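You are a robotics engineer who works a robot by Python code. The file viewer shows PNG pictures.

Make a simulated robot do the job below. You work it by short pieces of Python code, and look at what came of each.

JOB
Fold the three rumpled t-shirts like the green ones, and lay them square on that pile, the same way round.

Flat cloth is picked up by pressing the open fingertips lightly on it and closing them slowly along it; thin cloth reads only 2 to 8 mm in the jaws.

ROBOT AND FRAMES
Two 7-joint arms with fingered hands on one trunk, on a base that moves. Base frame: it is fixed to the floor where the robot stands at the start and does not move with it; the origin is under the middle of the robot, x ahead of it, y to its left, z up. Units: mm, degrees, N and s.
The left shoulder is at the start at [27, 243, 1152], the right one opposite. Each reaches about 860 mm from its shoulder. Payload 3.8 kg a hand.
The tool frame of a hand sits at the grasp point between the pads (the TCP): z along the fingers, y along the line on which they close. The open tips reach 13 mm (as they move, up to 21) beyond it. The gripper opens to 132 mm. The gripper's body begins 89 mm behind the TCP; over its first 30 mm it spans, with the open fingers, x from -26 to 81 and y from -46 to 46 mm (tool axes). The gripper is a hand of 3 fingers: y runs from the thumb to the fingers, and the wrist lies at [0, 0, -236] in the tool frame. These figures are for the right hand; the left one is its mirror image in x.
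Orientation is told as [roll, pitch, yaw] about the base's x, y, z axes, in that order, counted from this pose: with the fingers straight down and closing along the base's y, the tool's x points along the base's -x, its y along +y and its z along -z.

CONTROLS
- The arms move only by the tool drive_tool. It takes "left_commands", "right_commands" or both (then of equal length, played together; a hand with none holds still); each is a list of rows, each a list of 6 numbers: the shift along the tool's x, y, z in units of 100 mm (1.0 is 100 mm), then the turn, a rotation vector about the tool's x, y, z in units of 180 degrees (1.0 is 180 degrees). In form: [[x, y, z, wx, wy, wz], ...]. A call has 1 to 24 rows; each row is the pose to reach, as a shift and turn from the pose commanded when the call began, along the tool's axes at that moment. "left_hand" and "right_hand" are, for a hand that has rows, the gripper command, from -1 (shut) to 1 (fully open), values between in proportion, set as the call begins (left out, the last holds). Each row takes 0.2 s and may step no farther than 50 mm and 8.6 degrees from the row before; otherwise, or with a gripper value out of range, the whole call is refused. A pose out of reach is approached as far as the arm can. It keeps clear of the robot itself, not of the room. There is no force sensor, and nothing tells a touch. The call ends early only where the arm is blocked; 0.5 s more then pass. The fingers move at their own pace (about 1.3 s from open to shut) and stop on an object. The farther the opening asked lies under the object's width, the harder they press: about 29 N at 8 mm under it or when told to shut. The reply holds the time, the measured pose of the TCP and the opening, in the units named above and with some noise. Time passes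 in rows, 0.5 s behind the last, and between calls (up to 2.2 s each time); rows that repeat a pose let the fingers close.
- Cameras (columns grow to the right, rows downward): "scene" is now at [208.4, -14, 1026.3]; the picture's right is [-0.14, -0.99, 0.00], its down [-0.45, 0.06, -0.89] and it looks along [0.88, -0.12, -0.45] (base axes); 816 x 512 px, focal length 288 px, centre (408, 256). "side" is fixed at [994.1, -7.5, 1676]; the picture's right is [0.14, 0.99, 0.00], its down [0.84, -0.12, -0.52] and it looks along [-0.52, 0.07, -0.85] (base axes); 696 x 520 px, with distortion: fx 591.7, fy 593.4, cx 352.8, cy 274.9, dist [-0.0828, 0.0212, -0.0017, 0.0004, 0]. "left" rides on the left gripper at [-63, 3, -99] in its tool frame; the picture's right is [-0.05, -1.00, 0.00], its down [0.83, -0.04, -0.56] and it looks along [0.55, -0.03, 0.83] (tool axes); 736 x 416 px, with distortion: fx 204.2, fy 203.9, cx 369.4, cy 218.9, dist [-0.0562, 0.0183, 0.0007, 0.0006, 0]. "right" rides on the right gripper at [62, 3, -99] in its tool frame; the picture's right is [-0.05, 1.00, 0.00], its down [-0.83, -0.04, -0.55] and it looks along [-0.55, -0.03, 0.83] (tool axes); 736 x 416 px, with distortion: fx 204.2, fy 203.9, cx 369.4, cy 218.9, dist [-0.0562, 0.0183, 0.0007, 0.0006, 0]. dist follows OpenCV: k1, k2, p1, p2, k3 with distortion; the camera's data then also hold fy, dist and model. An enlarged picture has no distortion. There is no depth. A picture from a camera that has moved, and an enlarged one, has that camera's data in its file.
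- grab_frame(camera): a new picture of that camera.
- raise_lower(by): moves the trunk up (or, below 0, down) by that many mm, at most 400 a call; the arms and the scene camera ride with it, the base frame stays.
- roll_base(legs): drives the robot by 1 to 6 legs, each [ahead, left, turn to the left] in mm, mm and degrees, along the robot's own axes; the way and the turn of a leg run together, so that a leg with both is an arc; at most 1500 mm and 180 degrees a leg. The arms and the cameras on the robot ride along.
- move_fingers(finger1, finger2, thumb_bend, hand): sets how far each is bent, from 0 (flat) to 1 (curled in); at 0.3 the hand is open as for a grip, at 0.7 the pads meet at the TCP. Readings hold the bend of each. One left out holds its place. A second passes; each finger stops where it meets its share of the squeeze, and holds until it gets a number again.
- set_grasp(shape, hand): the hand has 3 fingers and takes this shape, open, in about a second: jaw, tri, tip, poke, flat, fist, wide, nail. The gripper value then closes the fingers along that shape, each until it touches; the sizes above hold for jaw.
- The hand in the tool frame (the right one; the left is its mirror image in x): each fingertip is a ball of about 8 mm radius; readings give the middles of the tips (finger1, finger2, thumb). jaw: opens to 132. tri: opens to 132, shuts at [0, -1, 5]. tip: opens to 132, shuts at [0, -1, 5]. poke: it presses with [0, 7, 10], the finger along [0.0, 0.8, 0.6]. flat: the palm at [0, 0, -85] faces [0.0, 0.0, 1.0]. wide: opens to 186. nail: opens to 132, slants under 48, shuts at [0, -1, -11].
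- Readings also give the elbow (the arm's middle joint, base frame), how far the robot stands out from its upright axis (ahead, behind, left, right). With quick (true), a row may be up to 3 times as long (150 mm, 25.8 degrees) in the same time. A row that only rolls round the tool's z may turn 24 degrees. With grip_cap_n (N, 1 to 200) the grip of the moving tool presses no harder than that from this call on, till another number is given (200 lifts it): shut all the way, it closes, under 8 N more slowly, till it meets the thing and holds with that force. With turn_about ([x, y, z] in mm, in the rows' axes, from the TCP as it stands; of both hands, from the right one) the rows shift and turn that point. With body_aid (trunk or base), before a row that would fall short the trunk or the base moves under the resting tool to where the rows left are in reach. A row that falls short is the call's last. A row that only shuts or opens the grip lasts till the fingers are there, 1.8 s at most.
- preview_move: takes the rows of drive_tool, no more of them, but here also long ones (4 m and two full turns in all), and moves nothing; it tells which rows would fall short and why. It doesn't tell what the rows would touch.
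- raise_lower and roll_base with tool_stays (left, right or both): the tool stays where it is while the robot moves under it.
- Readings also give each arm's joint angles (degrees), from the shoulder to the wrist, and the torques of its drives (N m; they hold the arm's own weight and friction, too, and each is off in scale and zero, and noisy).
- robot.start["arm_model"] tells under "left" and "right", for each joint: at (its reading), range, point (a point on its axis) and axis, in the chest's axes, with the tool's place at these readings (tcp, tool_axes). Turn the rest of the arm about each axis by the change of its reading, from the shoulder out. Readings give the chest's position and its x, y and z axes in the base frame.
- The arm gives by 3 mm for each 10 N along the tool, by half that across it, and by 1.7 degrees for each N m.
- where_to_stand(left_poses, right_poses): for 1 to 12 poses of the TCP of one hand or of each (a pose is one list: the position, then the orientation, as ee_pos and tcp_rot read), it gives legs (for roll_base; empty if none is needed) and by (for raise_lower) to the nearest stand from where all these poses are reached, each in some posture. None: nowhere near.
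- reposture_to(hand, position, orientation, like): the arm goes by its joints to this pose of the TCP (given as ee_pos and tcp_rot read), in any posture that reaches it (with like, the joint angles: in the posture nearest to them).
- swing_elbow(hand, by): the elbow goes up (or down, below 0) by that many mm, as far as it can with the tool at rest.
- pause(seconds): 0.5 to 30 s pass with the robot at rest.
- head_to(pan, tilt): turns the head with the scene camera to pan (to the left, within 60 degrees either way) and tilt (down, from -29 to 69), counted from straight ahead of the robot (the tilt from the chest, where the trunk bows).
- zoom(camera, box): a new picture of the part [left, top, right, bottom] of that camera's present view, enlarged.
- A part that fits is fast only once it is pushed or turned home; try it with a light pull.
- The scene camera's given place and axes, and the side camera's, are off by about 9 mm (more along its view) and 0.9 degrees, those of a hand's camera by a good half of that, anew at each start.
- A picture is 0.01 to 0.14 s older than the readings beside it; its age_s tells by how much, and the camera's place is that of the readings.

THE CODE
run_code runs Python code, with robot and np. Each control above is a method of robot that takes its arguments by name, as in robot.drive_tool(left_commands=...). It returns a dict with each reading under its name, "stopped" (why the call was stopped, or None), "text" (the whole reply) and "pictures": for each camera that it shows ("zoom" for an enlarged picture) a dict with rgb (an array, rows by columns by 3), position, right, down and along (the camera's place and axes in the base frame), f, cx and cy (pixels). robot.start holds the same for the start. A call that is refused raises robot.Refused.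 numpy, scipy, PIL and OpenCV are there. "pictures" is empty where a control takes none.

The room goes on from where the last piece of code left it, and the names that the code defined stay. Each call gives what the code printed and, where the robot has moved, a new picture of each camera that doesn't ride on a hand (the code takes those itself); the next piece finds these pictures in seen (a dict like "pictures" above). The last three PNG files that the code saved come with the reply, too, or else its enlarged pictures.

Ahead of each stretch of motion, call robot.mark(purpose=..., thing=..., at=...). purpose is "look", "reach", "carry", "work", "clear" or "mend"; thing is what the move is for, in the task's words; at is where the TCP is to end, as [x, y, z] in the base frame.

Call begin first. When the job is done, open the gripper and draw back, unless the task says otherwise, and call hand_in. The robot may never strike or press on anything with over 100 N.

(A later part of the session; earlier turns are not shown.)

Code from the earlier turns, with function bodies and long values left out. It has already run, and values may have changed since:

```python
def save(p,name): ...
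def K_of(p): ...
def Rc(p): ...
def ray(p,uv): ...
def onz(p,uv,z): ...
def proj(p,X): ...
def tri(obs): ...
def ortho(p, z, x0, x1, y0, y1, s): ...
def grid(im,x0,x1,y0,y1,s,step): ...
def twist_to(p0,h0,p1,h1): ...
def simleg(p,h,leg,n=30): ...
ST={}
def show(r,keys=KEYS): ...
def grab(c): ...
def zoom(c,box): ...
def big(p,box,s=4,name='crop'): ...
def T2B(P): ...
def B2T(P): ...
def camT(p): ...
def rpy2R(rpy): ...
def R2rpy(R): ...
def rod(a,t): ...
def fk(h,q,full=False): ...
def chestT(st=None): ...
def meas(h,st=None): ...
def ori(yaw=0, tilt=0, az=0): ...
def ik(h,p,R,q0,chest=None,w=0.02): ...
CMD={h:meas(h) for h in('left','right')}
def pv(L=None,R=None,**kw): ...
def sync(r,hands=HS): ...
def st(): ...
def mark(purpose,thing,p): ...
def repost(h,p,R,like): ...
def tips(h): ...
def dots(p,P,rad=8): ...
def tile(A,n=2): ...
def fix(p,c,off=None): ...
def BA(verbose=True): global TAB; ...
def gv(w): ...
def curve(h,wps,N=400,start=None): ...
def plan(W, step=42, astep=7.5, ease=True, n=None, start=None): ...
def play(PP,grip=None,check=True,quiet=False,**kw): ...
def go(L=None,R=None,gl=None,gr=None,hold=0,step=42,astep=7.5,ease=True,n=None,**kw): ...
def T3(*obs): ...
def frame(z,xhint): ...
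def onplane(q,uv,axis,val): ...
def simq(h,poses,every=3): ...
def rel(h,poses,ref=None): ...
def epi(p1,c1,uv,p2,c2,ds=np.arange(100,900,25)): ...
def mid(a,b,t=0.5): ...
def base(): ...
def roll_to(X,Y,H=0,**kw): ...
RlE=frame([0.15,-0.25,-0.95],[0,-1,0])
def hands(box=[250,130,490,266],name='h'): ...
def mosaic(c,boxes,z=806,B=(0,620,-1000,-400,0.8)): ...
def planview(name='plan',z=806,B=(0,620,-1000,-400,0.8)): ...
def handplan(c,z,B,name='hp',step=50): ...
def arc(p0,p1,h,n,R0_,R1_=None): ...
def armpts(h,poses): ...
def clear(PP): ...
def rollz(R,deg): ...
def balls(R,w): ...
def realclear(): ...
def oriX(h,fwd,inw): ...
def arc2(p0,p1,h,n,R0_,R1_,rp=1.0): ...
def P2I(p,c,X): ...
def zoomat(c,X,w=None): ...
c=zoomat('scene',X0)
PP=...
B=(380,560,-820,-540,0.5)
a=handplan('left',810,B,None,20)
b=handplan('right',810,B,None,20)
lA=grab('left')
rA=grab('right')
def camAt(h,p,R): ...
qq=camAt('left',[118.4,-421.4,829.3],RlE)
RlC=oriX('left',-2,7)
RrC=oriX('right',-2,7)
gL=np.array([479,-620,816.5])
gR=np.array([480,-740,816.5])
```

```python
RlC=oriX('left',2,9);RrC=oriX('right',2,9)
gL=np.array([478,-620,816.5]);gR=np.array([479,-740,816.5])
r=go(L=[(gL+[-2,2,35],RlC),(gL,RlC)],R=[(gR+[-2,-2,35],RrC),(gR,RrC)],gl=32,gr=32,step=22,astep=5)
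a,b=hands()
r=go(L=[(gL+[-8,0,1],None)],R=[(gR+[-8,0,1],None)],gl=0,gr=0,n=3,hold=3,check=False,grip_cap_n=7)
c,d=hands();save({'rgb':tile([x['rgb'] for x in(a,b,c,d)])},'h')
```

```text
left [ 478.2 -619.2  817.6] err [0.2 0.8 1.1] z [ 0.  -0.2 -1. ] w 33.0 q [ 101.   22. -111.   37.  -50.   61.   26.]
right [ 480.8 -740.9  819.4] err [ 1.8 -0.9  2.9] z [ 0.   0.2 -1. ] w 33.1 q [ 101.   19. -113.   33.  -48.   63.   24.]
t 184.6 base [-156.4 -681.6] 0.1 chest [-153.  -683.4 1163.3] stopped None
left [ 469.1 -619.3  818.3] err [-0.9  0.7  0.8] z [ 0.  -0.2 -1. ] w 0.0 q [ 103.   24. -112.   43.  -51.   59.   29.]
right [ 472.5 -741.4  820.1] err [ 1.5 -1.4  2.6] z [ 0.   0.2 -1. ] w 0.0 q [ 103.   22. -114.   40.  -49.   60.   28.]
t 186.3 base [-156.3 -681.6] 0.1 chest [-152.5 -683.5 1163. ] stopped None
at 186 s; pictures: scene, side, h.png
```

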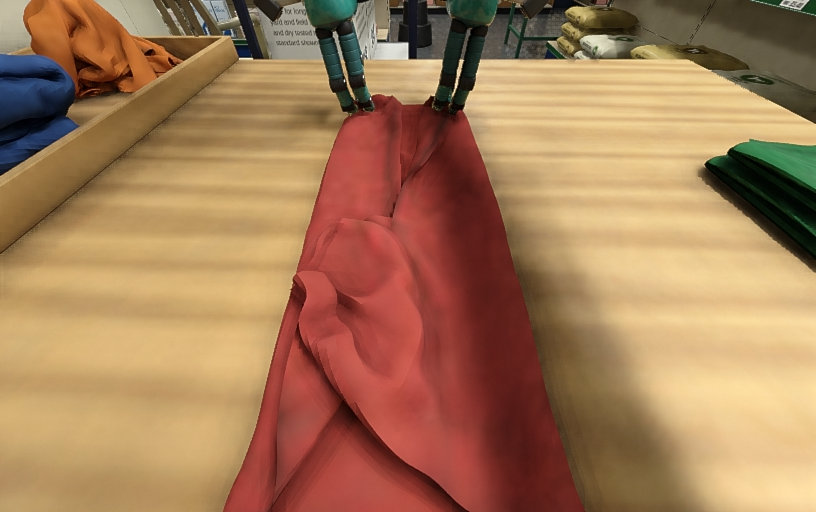

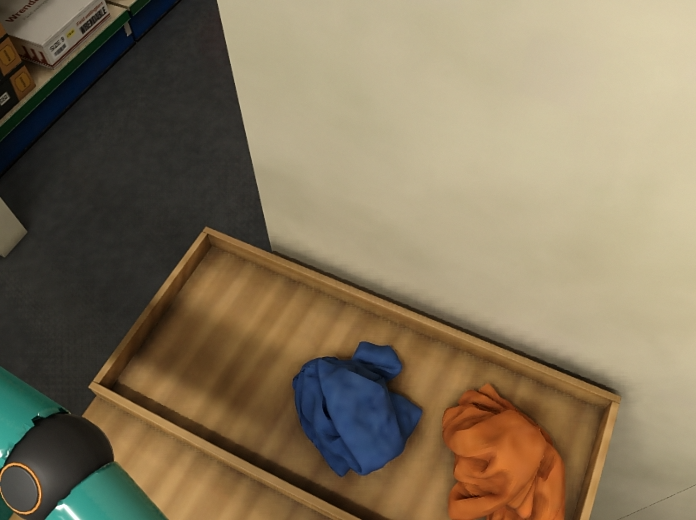

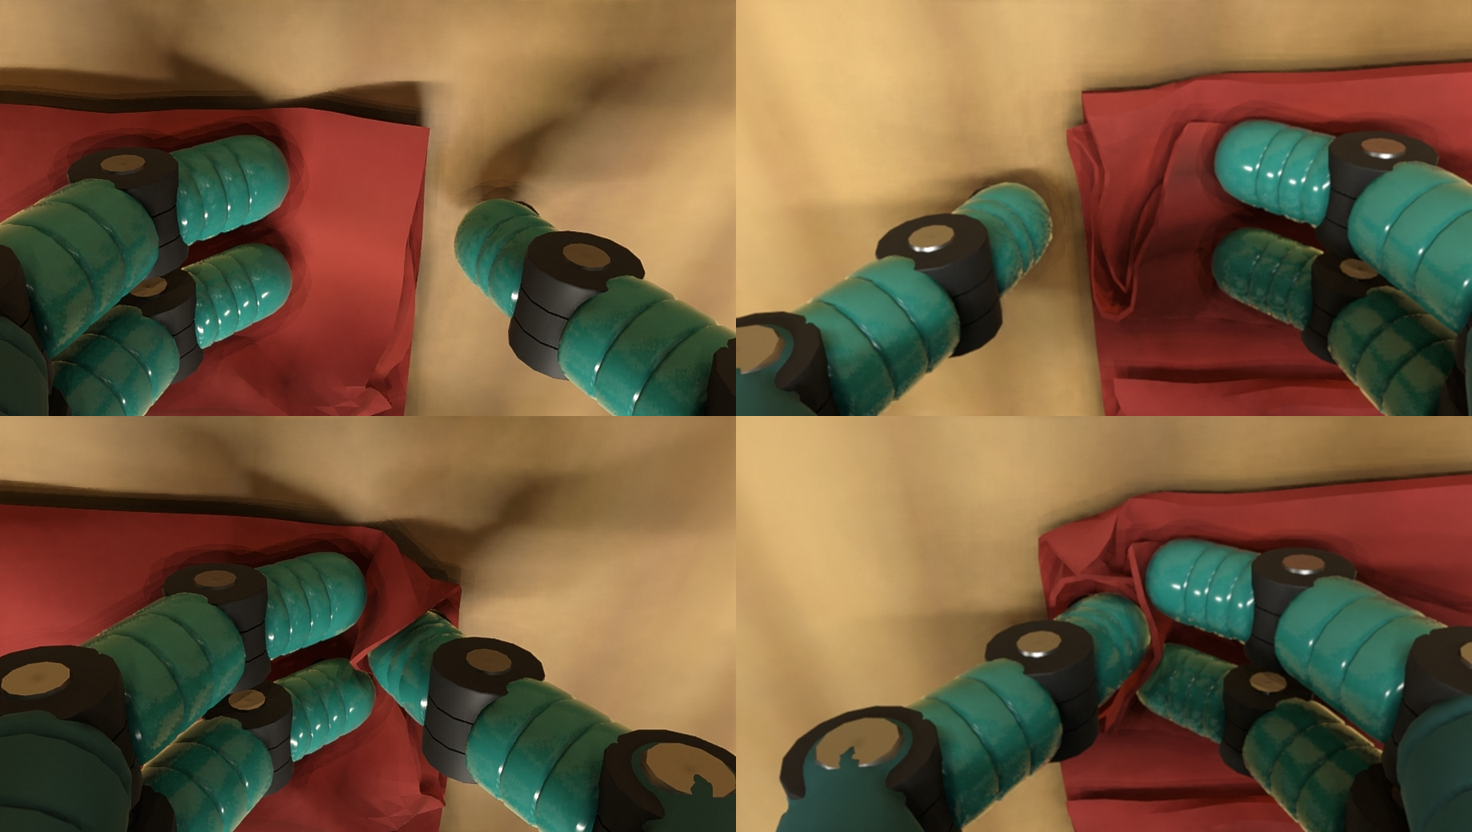

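```python
mark('work','red t-shirt cross fold',[50,-618,840])
RlC2=oriX('left',8,12);RrC2=oriX('right',8,12)
r=go(L=[([455,-619,875],RlC),([405,-618,945],RlC2),([330,-617,985],RlC2)],R=[([457,-741,875],RrC),([406,-743,945],RrC2),([331,-745,985],RrC2)],gl=0,gr=0,step=26,grip_cap_n=200)
lA=grab('left');rA=grab('right');save({'rgb':np.vstack([lA['rgb'],rA['rgb']])},'z2')
```

```text
NOTE stopped in row 4 (right hand): the arm was blocked; the commanded pose is now the measured one []
left [ 461.9 -619.4  863.1] err [ 131.9   -2.4 -121.9] z [ 0.  -0.2 -1. ] w 0.0 q [ 108.   30. -112.   54.  -52.   59.   34.]
right [ 464.  -742.3  863.4] err [ 133.     2.7 -121.6] z [ 0.   0.2 -1. ] w 0.0 q [ 109.   28. -114.   51.  -50.   59.   32.]
t 187.6 base [-156.3 -681.7] 0.1 chest [-151.4 -683.  1162.2] stopped stopped in row 4 (right hand): the arm was blocked; the commanded pose is now the measured one
Traceback (most recent call last):
  File "code83", line 4, in <module>
    r=go(L=[([455,-619,875],RlC),([405,-618,945],RlC2),([330,-617,985],RlC2)],R=[([457,-741,875],RrC),([406,-743,945],RrC2),([331,-745,985],RrC2)],gl=0,gr=0,step=26,grip_cap_n=200)
  File "code18", line 53, in go
    return play(PP,g,**kw)
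  File "code18", line 42, in play
    st();sync(r);raise RuntimeError('stopped')
                 ^^^^^^^^^^^^^^^^^^^^^^^^^^^^^
RuntimeError: stopped
at 188 s; pictures: scene, side
```

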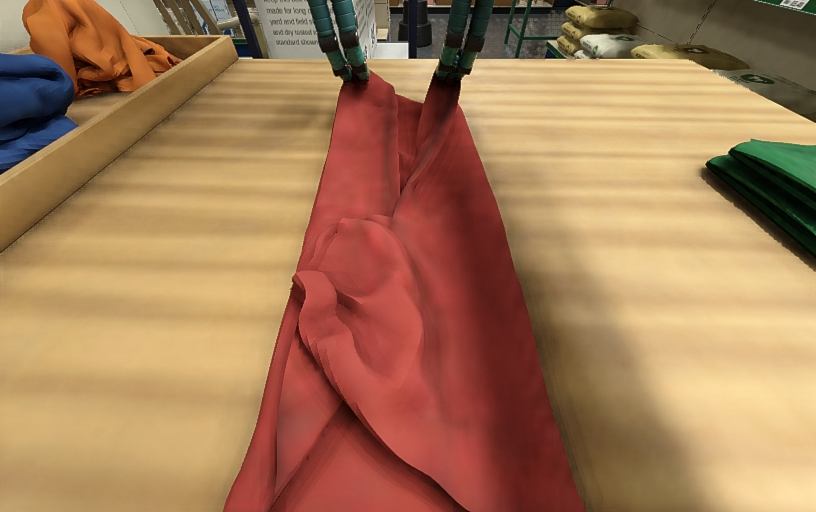

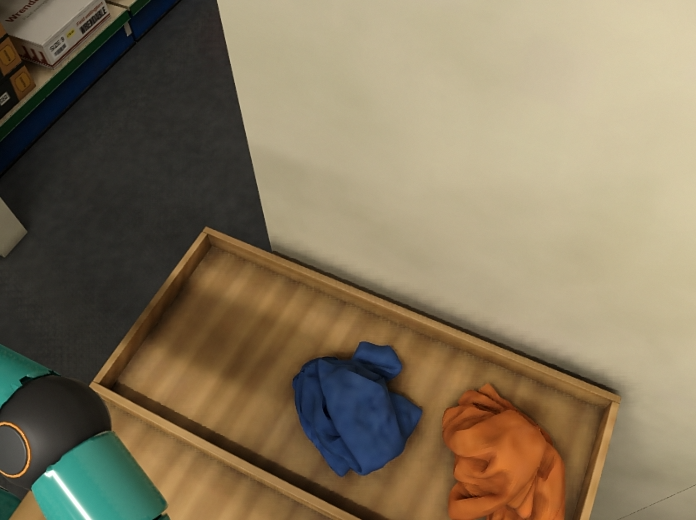

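```python
print(ST['left_joint torques'],ST['right_joint torques'],realclear(),B2T(ST['left_elbow']),B2T(ST['right_elbow']),ST['left_fingertips'],ST['right_fingertips'],ST['stands out'])
lA=grab('left');rA=grab('right');save({'rgb':np.vstack([lA['rgb'],rA['rgb']])},'z2')
pv([([405,-618,945],RlC2),([330,-617,985],RlC2)],[([406,-743,945],RrC2),([331,-745,985],RrC2)])
```

```text
[17.8, 4.83, 4.0, -2.98, 0.18, 0.0, -0.06] [16.98, 4.29, 3.3, -2.63, 0.16, -0.03, 0.07] 122.91472653836082 [ 213.8 -430.9 1202.3] [ 217.2 -920.7 1203.2] [[-11.6, 4.9, 3.8], [12.5, 4.7, 6.3], [0.4, -3.8, 3.8]] [[11.4, 0.7, 3.1], [-11.7, 3.6, 4.6], [-0.2, 1.3, 3.1]] [666.0, 280.0, 331.0, 319.0]
every row is in reach
at 189 s; pictures: scene, side, z2.png
```

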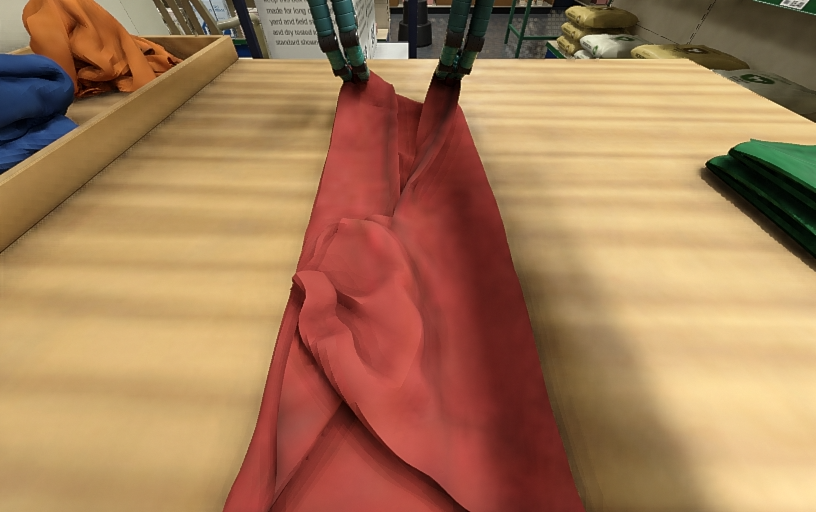

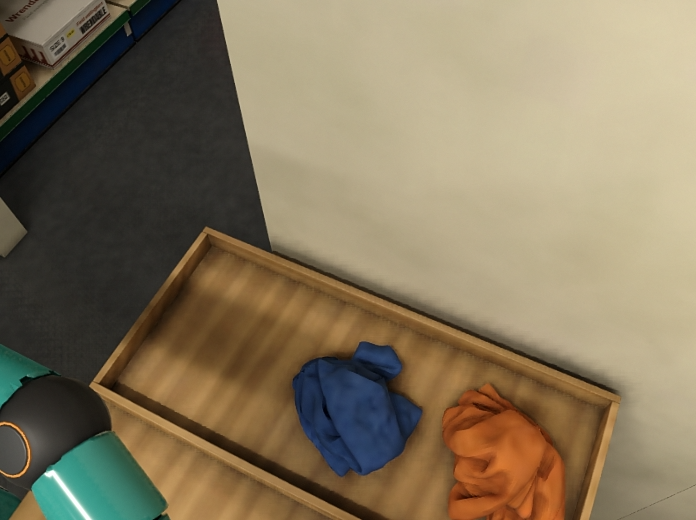

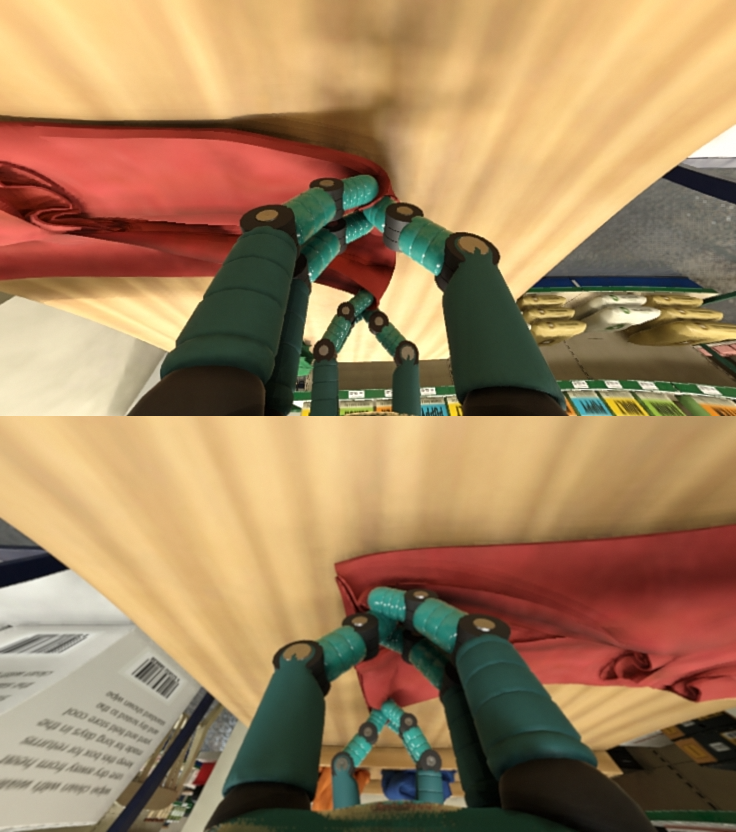

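```python
mark('mend','red t-shirt hem',[470,-700,830])
r=go(L=[([468,-617,826],oriX('left',3,18))],R=[([470,-712,855],oriX('right',3,14)),([472,-696,832],oriX('right',3,16))],step=12,astep=3,quiet=True) if False else None
PP=plan({'left':[([466,-618,845],oriX('left',3,15)),([468,-617,826],oriX('left',3,18))],'right':[([468,-716,852],oriX('right',3,13)),([471,-697,831],oriX('right',3,16))]},step=12,astep=3);clear(PP)
r=play(PP,quiet=True)
r=go(R=[([473,-697,833],None)],gr=24,hold=1,check=False,quiet=True)
r=go(R=[([472,-712,866],oriX('right',3,13)),([476,-746,858],RrC)],gr=34,step=16)
a,b=hands([200,90,540,282]);save(zoom('scene',[320,60,490,166]),'z1')
```

```text
arm axis distance [117, 107, 98, 90, 83, 80]
left [ 464.6 -615.9  824.8] err [-3.4  1.1 -1.2] z [ 0.1 -0.3 -0.9] w 0.0 q [ 101.   32. -108.   52.  -50.   53.   26.]
right [ 475.2 -745.2  855.9] err [-0.8  0.8 -2.1] z [ 0.   0.1 -1. ] w 33.0 q [ 106.   25. -112.   43.  -50.   62.   29.]
t 193.4 base [-156.3 -681.6] 0.1 chest [-151.9 -682.7 1162.2] stopped None
at 193 s; pictures: scene, side, h.png, z1.png
```

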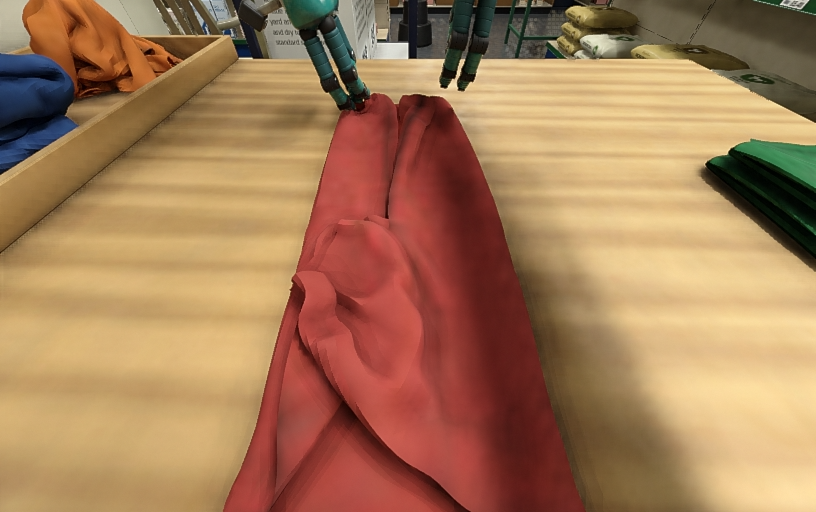

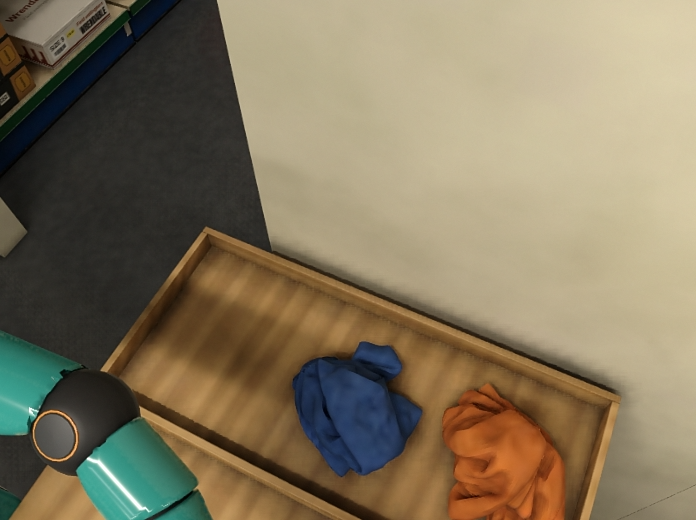

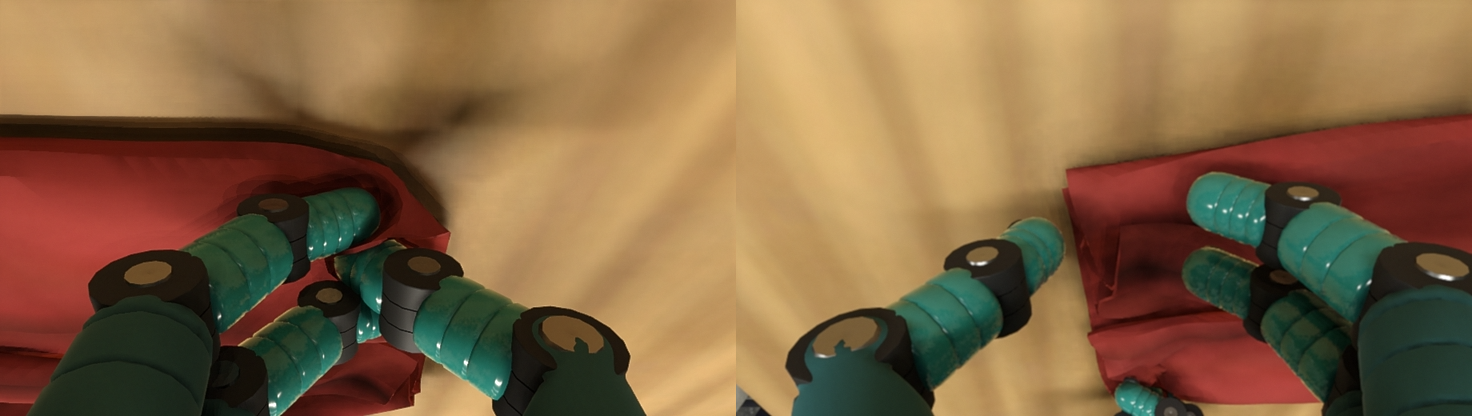

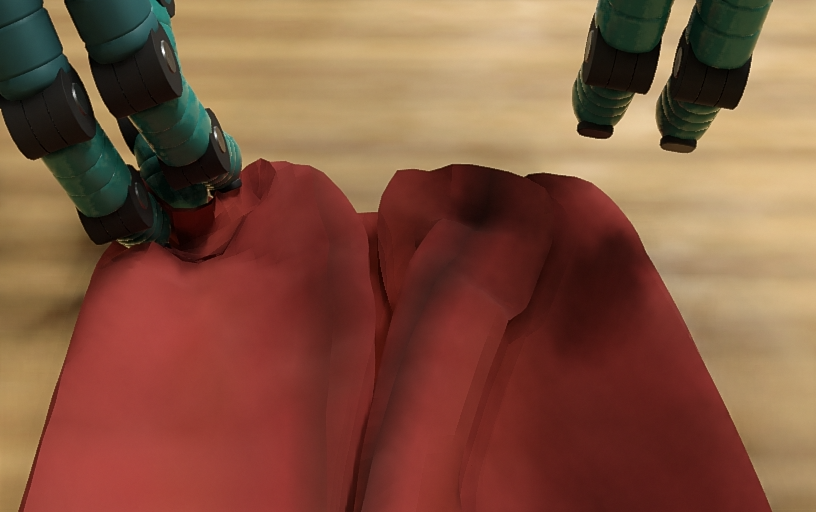

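```python
print(onz(fix(b,'right'),[(330,169),(500,143),(735,115)],808),onz(fix(a,'left'),[(449,233),(380,165),(250,140),(5,135)],808))
B=(340,540,-820,-540,0.4)
p1_=handplan('left',810,B,None,20);p2_=handplan('right',810,B,None,20);save({'rgb':np.hstack([p1_,p2_])},'hp')
```

```text
[[ 499.6 -745.4  808. ]
 [ 439.2 -753.9  808. ]
 [ 364.9 -761.4  808. ]] [[ 492.2 -621.6  808. ]
 [ 468.7 -597.1  808. ]
 [ 436.1 -590.6  808. ]
 [ 378.4 -590.9  808. ]]
at 193 s; pictures: hp.png
```

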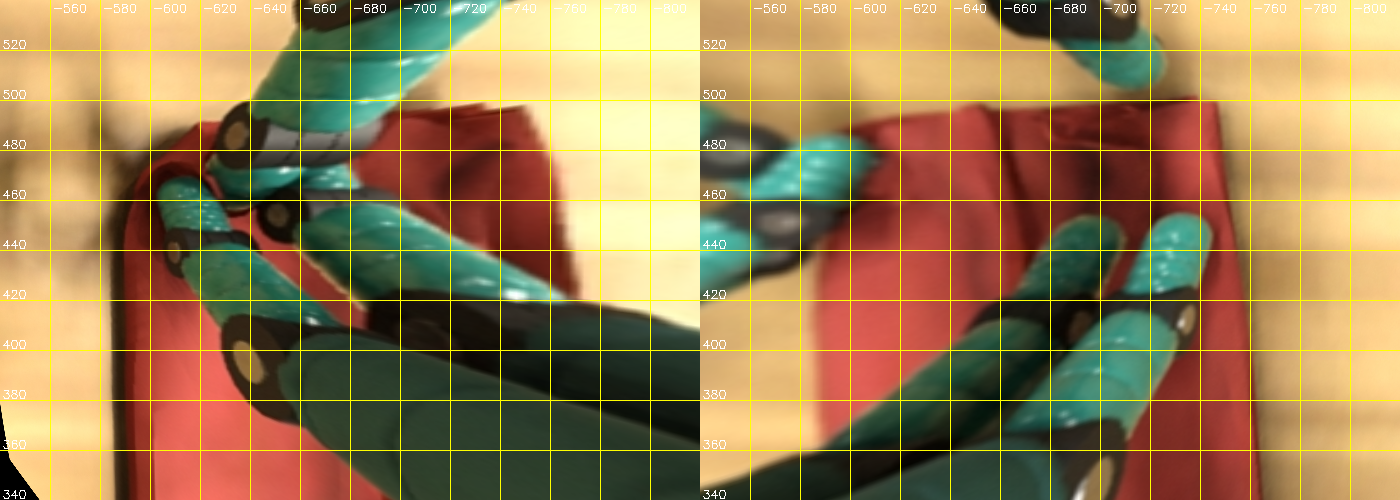

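```python
RrC=oriX('right',3,9);gR=np.array([484,-734,816.5])
r=go(R=[(gR+[-2,-3,25],RrC),(gR,RrC)],step=16,astep=4,quiet=True)
r=go(R=[(gR+[-8,0,1],None)],gr=0,n=3,hold=3,check=False,grip_cap_n=7)
a,b=hands()
mark('work','red t-shirt cross fold',[50,-618,840])
r=go(L=[([463,-617,845],oriX('left',5,14)),([452,-616,872],oriX('left',6,12))],R=[([472,-738,843],oriX('right',5,10)),([458,-744,872],oriX('right',6,12))],gl=0,gr=0,step=12,grip_cap_n=200)
c,d=hands([200,90,540,282]);save({'rgb':tile([x['rgb'] for x in(a,b,c,d)])},'h')
```

```text
left [ 465.7 -615.5  824.4] err [-2.3  1.5 -1.6] z [ 0.1 -0.3 -0.9] w 0.0 q [ 101.   32. -108.   52.  -50.   53.   26.]
right [ 473.9 -733.4  817.5] err [-2.1  0.6  0. ] z [ 0.1  0.2 -1. ] w 0.0 q [ 102.   22. -112.   40.  -51.   59.   29.]
t 196.3 base [-156.3 -681.6] 0.1 chest [-152.5 -682.9 1163.4] stopped None
left [ 450.  -615.   870.2] err [-2.   1.  -1.8] z [ 0.1 -0.2 -1. ] w 0.0 q [ 110.   36. -113.   66.  -55.   50.   38.]
right [ 458.1 -745.3  870.9] err [ 0.1 -1.3 -1.1] z [ 0.1  0.2 -1. ] w 0.0 q [ 110.   34. -113.   62.  -54.   52.   37.]
t 198.5 base [-156.4 -681.6] 0.1 chest [-152.2 -685.  1162.5] stopped None
at 200 s; pictures: scene, side, h.png
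```

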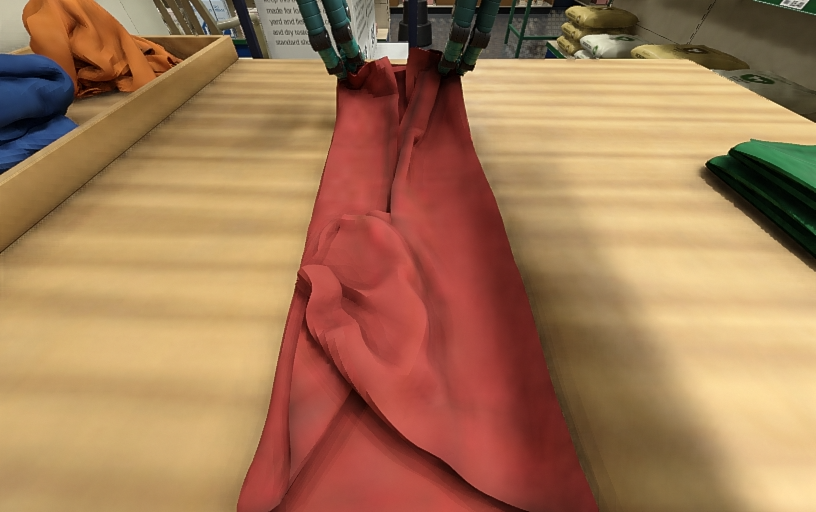

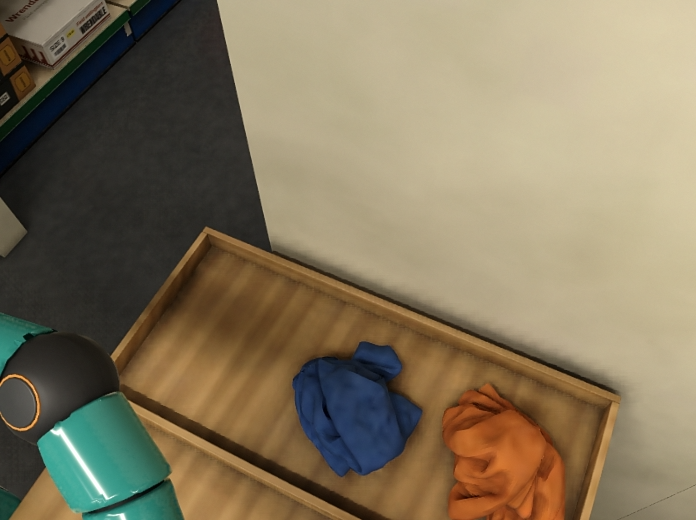

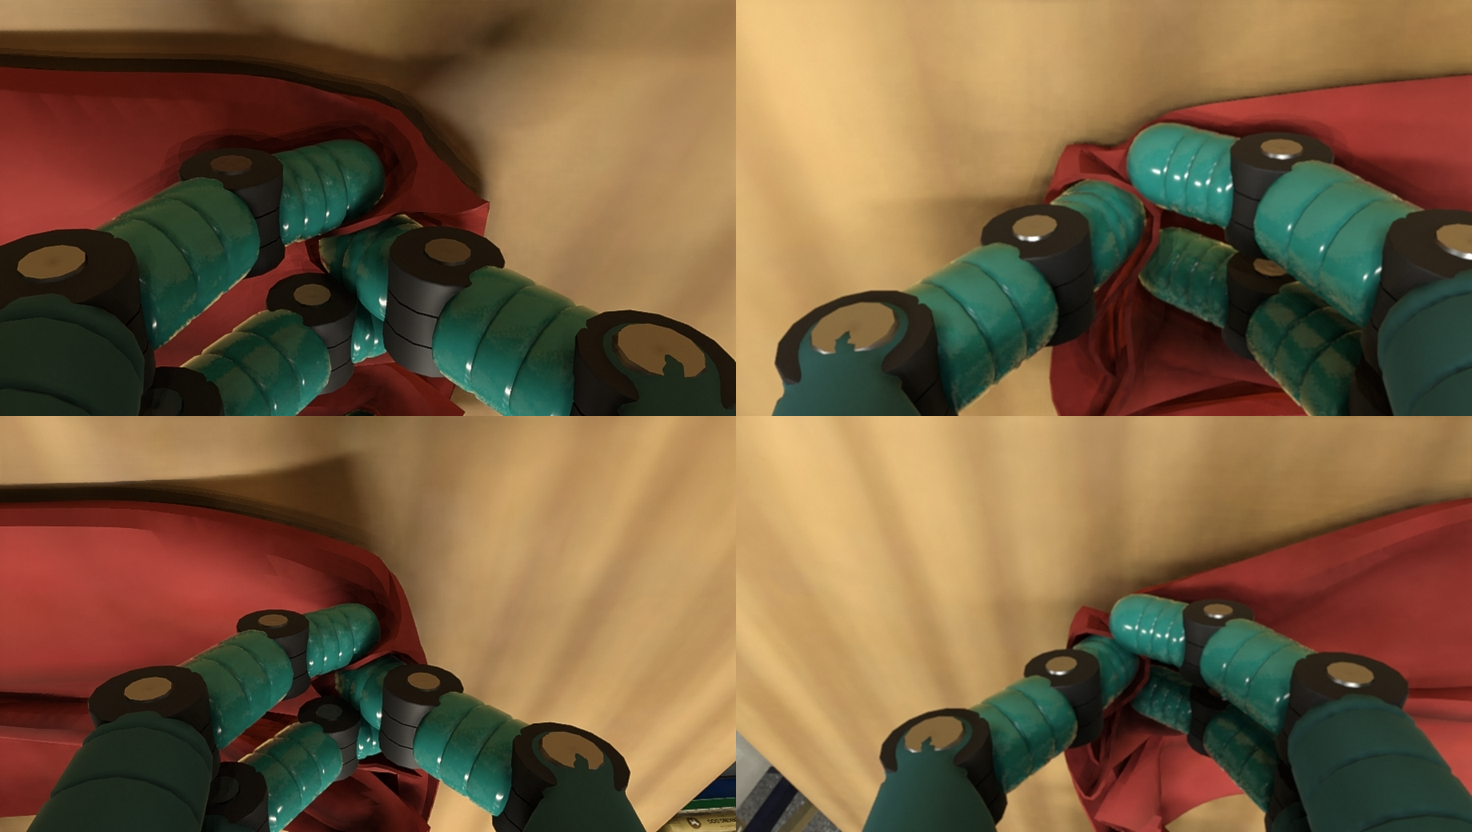

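```python
r=go(L=[([408,-614,942],RlC2),([335,-612,982],RlC2)],R=[([412,-751,942],RrC2),([338,-755,982],RrC2)],step=22,quiet=True)
b0=base();r=roll_to(b0[0]-130,b0[1],b0[2])
save(zoom('scene',[230,60,590,340]),'z1')
```

```text
[]
left [ 203.2 -610.7  980.3] err [0. 0. 0.] z [ 0.1 -0.2 -1. ] w 0.0 q [ 133.   53. -120.  105.  -61.   45.   60.]
right [ 207.2 -753.7  980.3] err [0. 0. 0.] z [ 0.1  0.2 -1. ] w 0.0 q [ 134.   51. -122.  104.  -59.   44.   58.]
t 206.9 base [-283.8 -680.8] 0.1 chest [-280.5 -682.3 1161.7] stopped None
at 208 s; pictures: scene, side, z1.png
```

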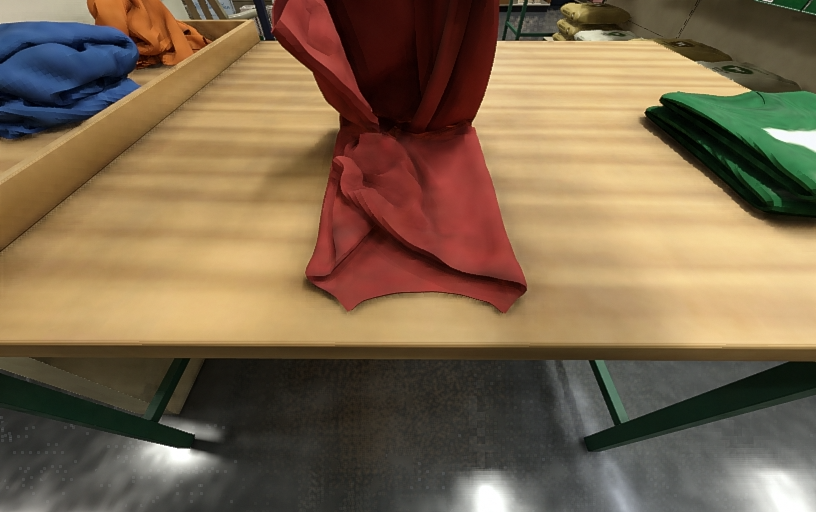

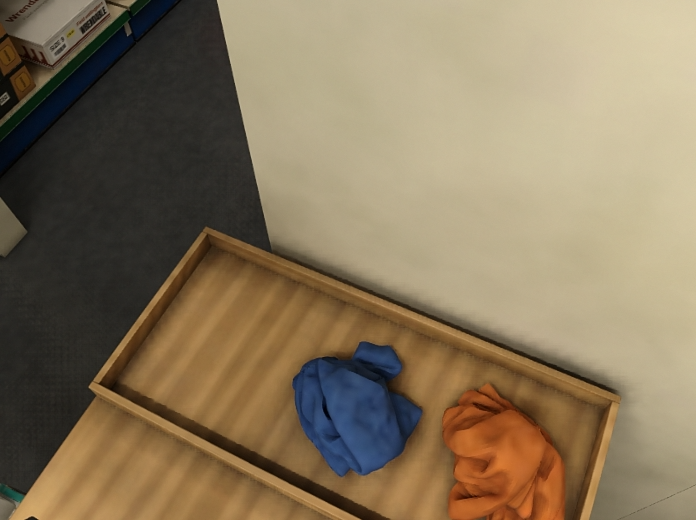

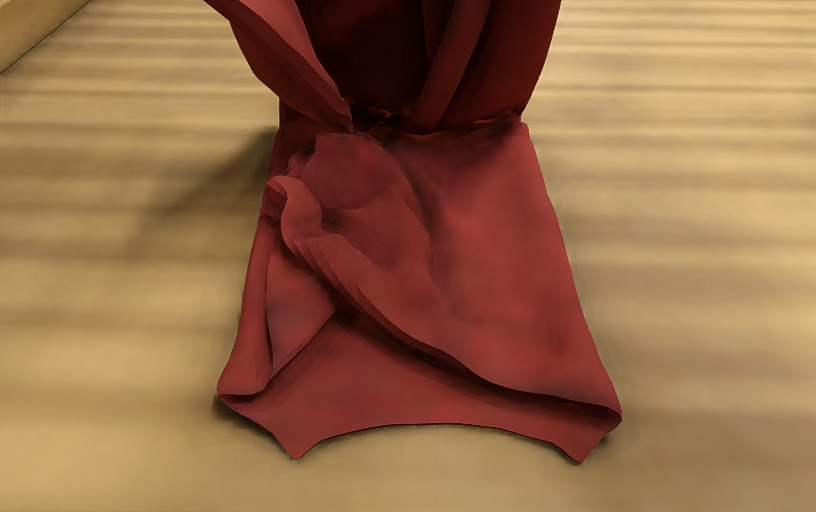

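```python
lA=grab('left');rA=grab('right');save({'rgb':np.vstack([lA['rgb'],rA['rgb']])},'z2')
sA=zoom('scene',[230,0,530,188]);save(sA,'z1')
print(onz(fix(seen['scene'],'scene'),[(349,311),(504,312),(306,275),(526,290)],806))
```

```text
[[  14.1 -641.   806. ]
 [  13.  -753.2  806. ]
 [  46.8 -602.1  806. ]
 [  31.9 -774.   806. ]]
at 212 s; pictures: z2.png, z1.png
```

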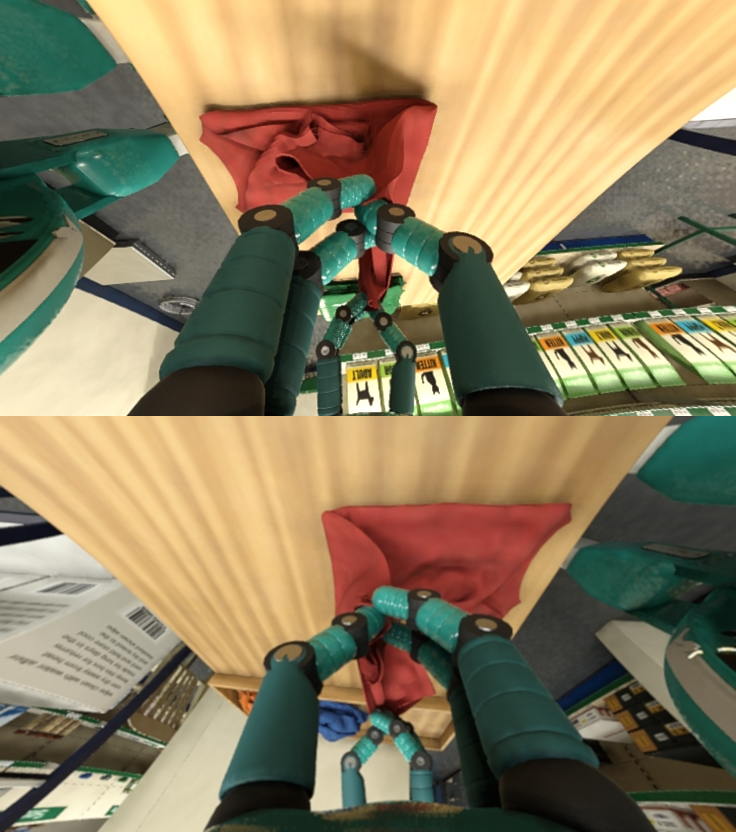

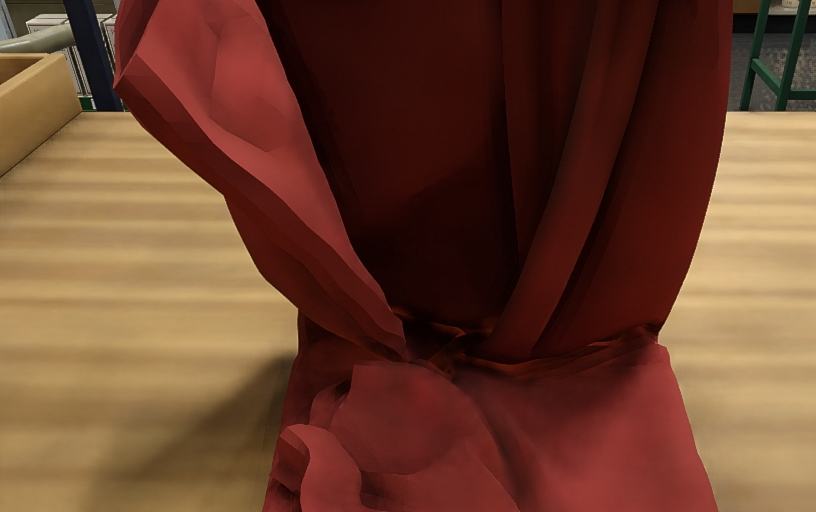

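```python
path=[(135,948,-22),(82,897,-42),(62,870,-30),(48,848,-4),(43,838,2)]
r=go(L=[([x,-616+d,z],RlC2) for x,z,d in path],R=[([x+4,-760+d,z],RrC2) for x,z,d in path],step=16)
lA=grab('left');rA=grab('right');save({'rgb':np.vstack([lA['rgb'],rA['rgb']])},'z2')
```

```text
left [  41.1 -613.8  838.8] err [-1.9  0.2  0.8] z [ 0.1 -0.2 -1. ] w 0.0 q [ 126.   44. -129.  135. -125.   34.  130.]
right [  46.1 -758.5  840.6] err [-0.9 -0.5  2.6] z [ 0.1  0.2 -1. ] w 0.0 q [ 117.   51. -119.  135. -120.   43.  118.]
t 218.4 base [-284.  -680.8] 0.1 chest [-277.5 -682.5 1156.9] stopped None
at 219 s; pictures: scene, side, z2.png
```

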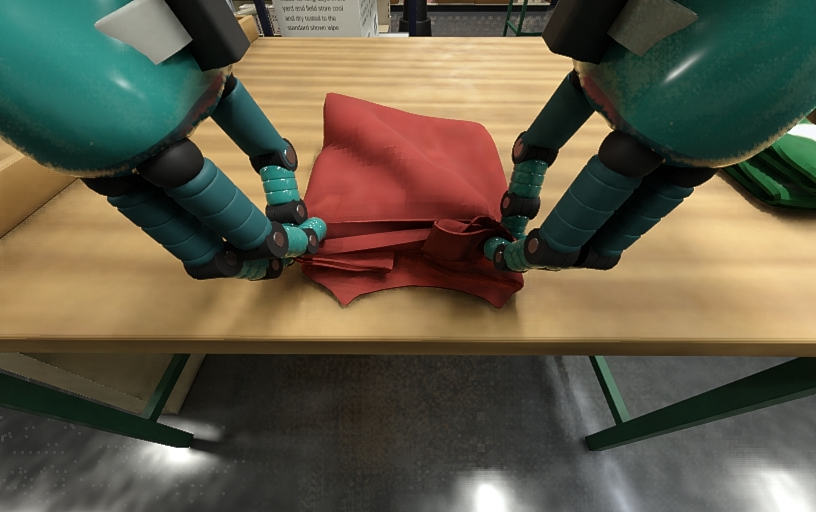

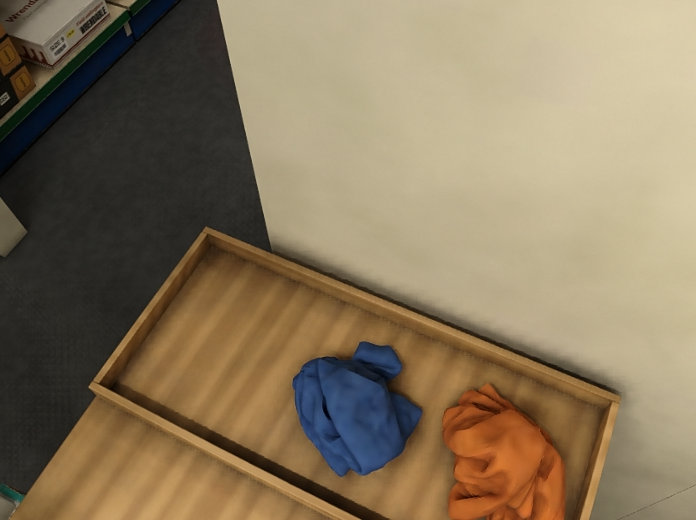

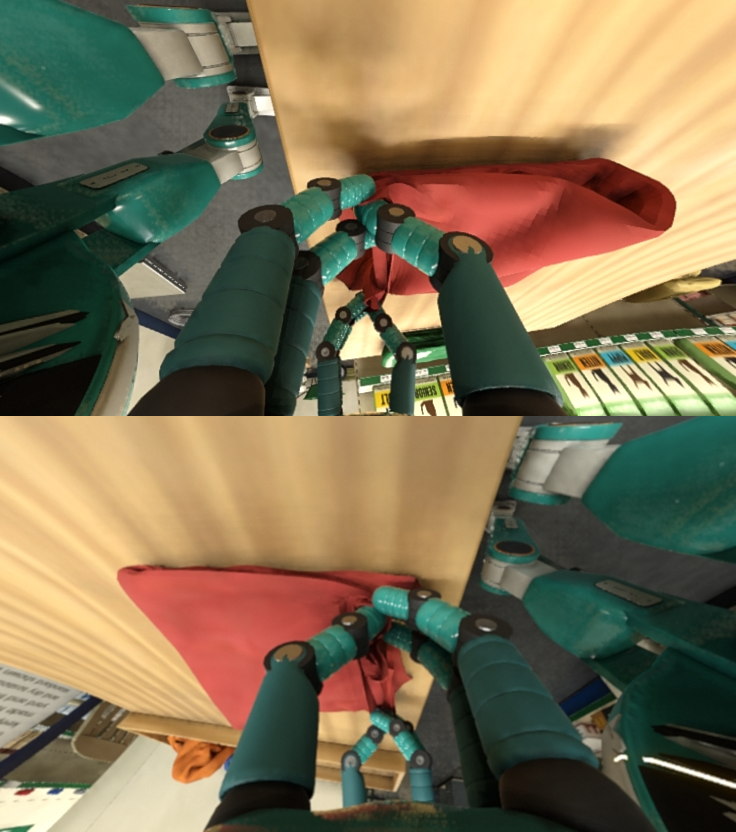

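```python
r=go(L=[([28,-614,835],oriX('left',4,12))],R=[([37,-761,835],oriX('right',4,12))],step=8,quiet=True)
mark('clear','red t-shirt',[40,-605,890])
r=go(L=[([22,-614,838],None)],R=[([31,-761,838],None)],gl=26,gr=26,hold=1,check=False,quiet=True)
mark('reach','red t-shirt folded edge',[245,-625,825])
r=go(L=[([24,-608,885],oriX('left',2,12)),([140,-600,930],oriX('left',2,10)),([225,-600,930],oriX('left',0,10))],R=[([33,-767,885],oriX('right',2,12)),([140,-770,930],oriX('right',2,10)),([225,-765,930],oriX('right',0,10))],gl=56,gr=56,step=30)
B=(-20,330,-830,-540,0.6)
p1_=handplan('left',818,B,None);p2_=handplan('right',818,B,None);p3_=mosaic('scene',[[230,60,590,340]],818,B);save({'rgb':np.hstack([p1_,p2_,p3_])},'hp')
lA=zoom('left',[100,60,520,297]);rA=zoom('right',[220,60,640,297]);save({'rgb':np.hstack([lA['rgb'],rA['rgb']])},'z2')
```

```text
left [ 223.6 -599.5  931.2] err [-1.4  0.5  1.2] z [ 0.  -0.2 -1. ] w 55.5 q [ 123.   50. -114.   93.  -58.   54.   52.]
right [ 224.9 -764.4  931. ] err [-0.1  0.6  1. ] z [-0.   0.2 -1. ] w 55.3 q [ 120.   50. -109.   92.  -61.   57.   54.]
t 227.4 base [-284.  -680.8] 0.1 chest [-277.5 -682.4 1156.7] stopped None
at 228 s; pictures: scene, side, hp.png, z2.png
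```

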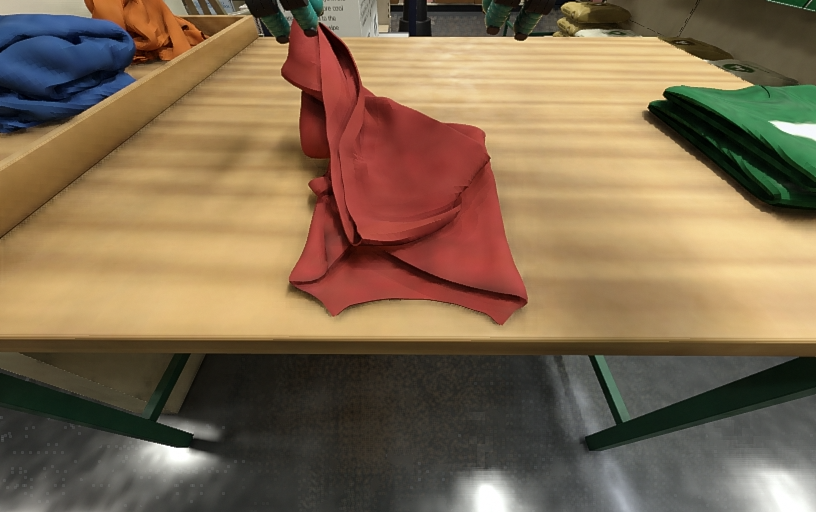

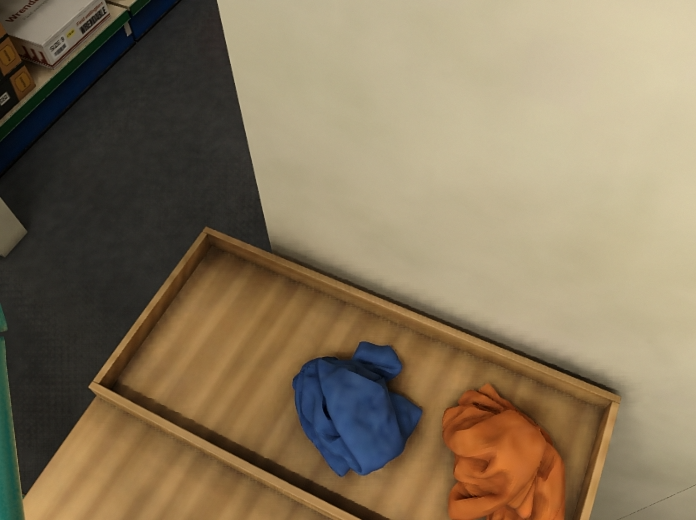

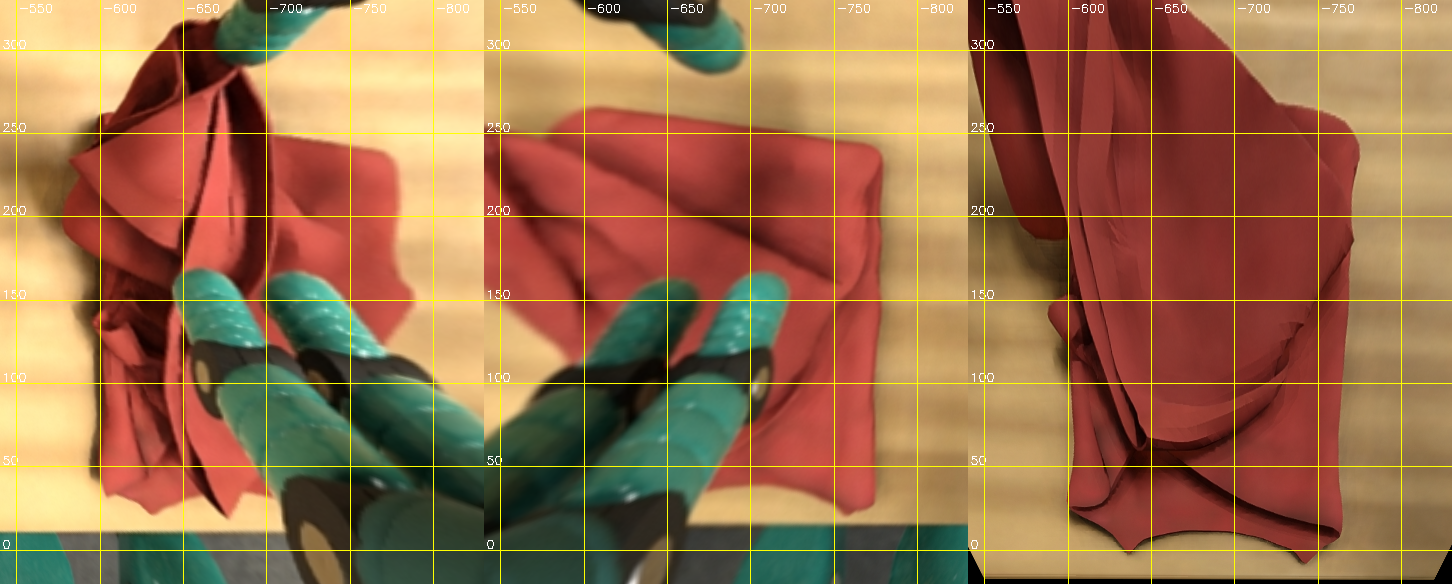

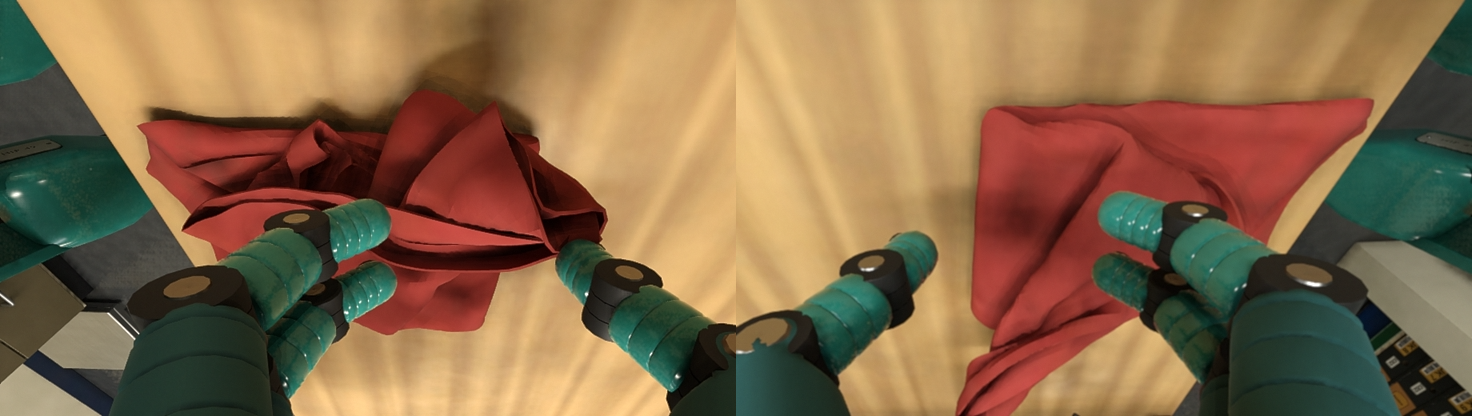

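```python
tl=tips('left');print(tl)
a=zoomat('left',tl[2]+[0,0,-8]);b=zoomat('right',tl[2]+[0,0,-15]);c=zoom('scene',[250,0,400,94])
save({'rgb':np.hstack([a['rgb'],b['rgb']])},'a');save(c,'b')
```

```text
[[ 188.1 -588.3  923.7]
 [ 188.1 -611.8  928.3]
 [ 260.4 -600.4  927.5]]
at 228 s; pictures: a.png, b.png
```

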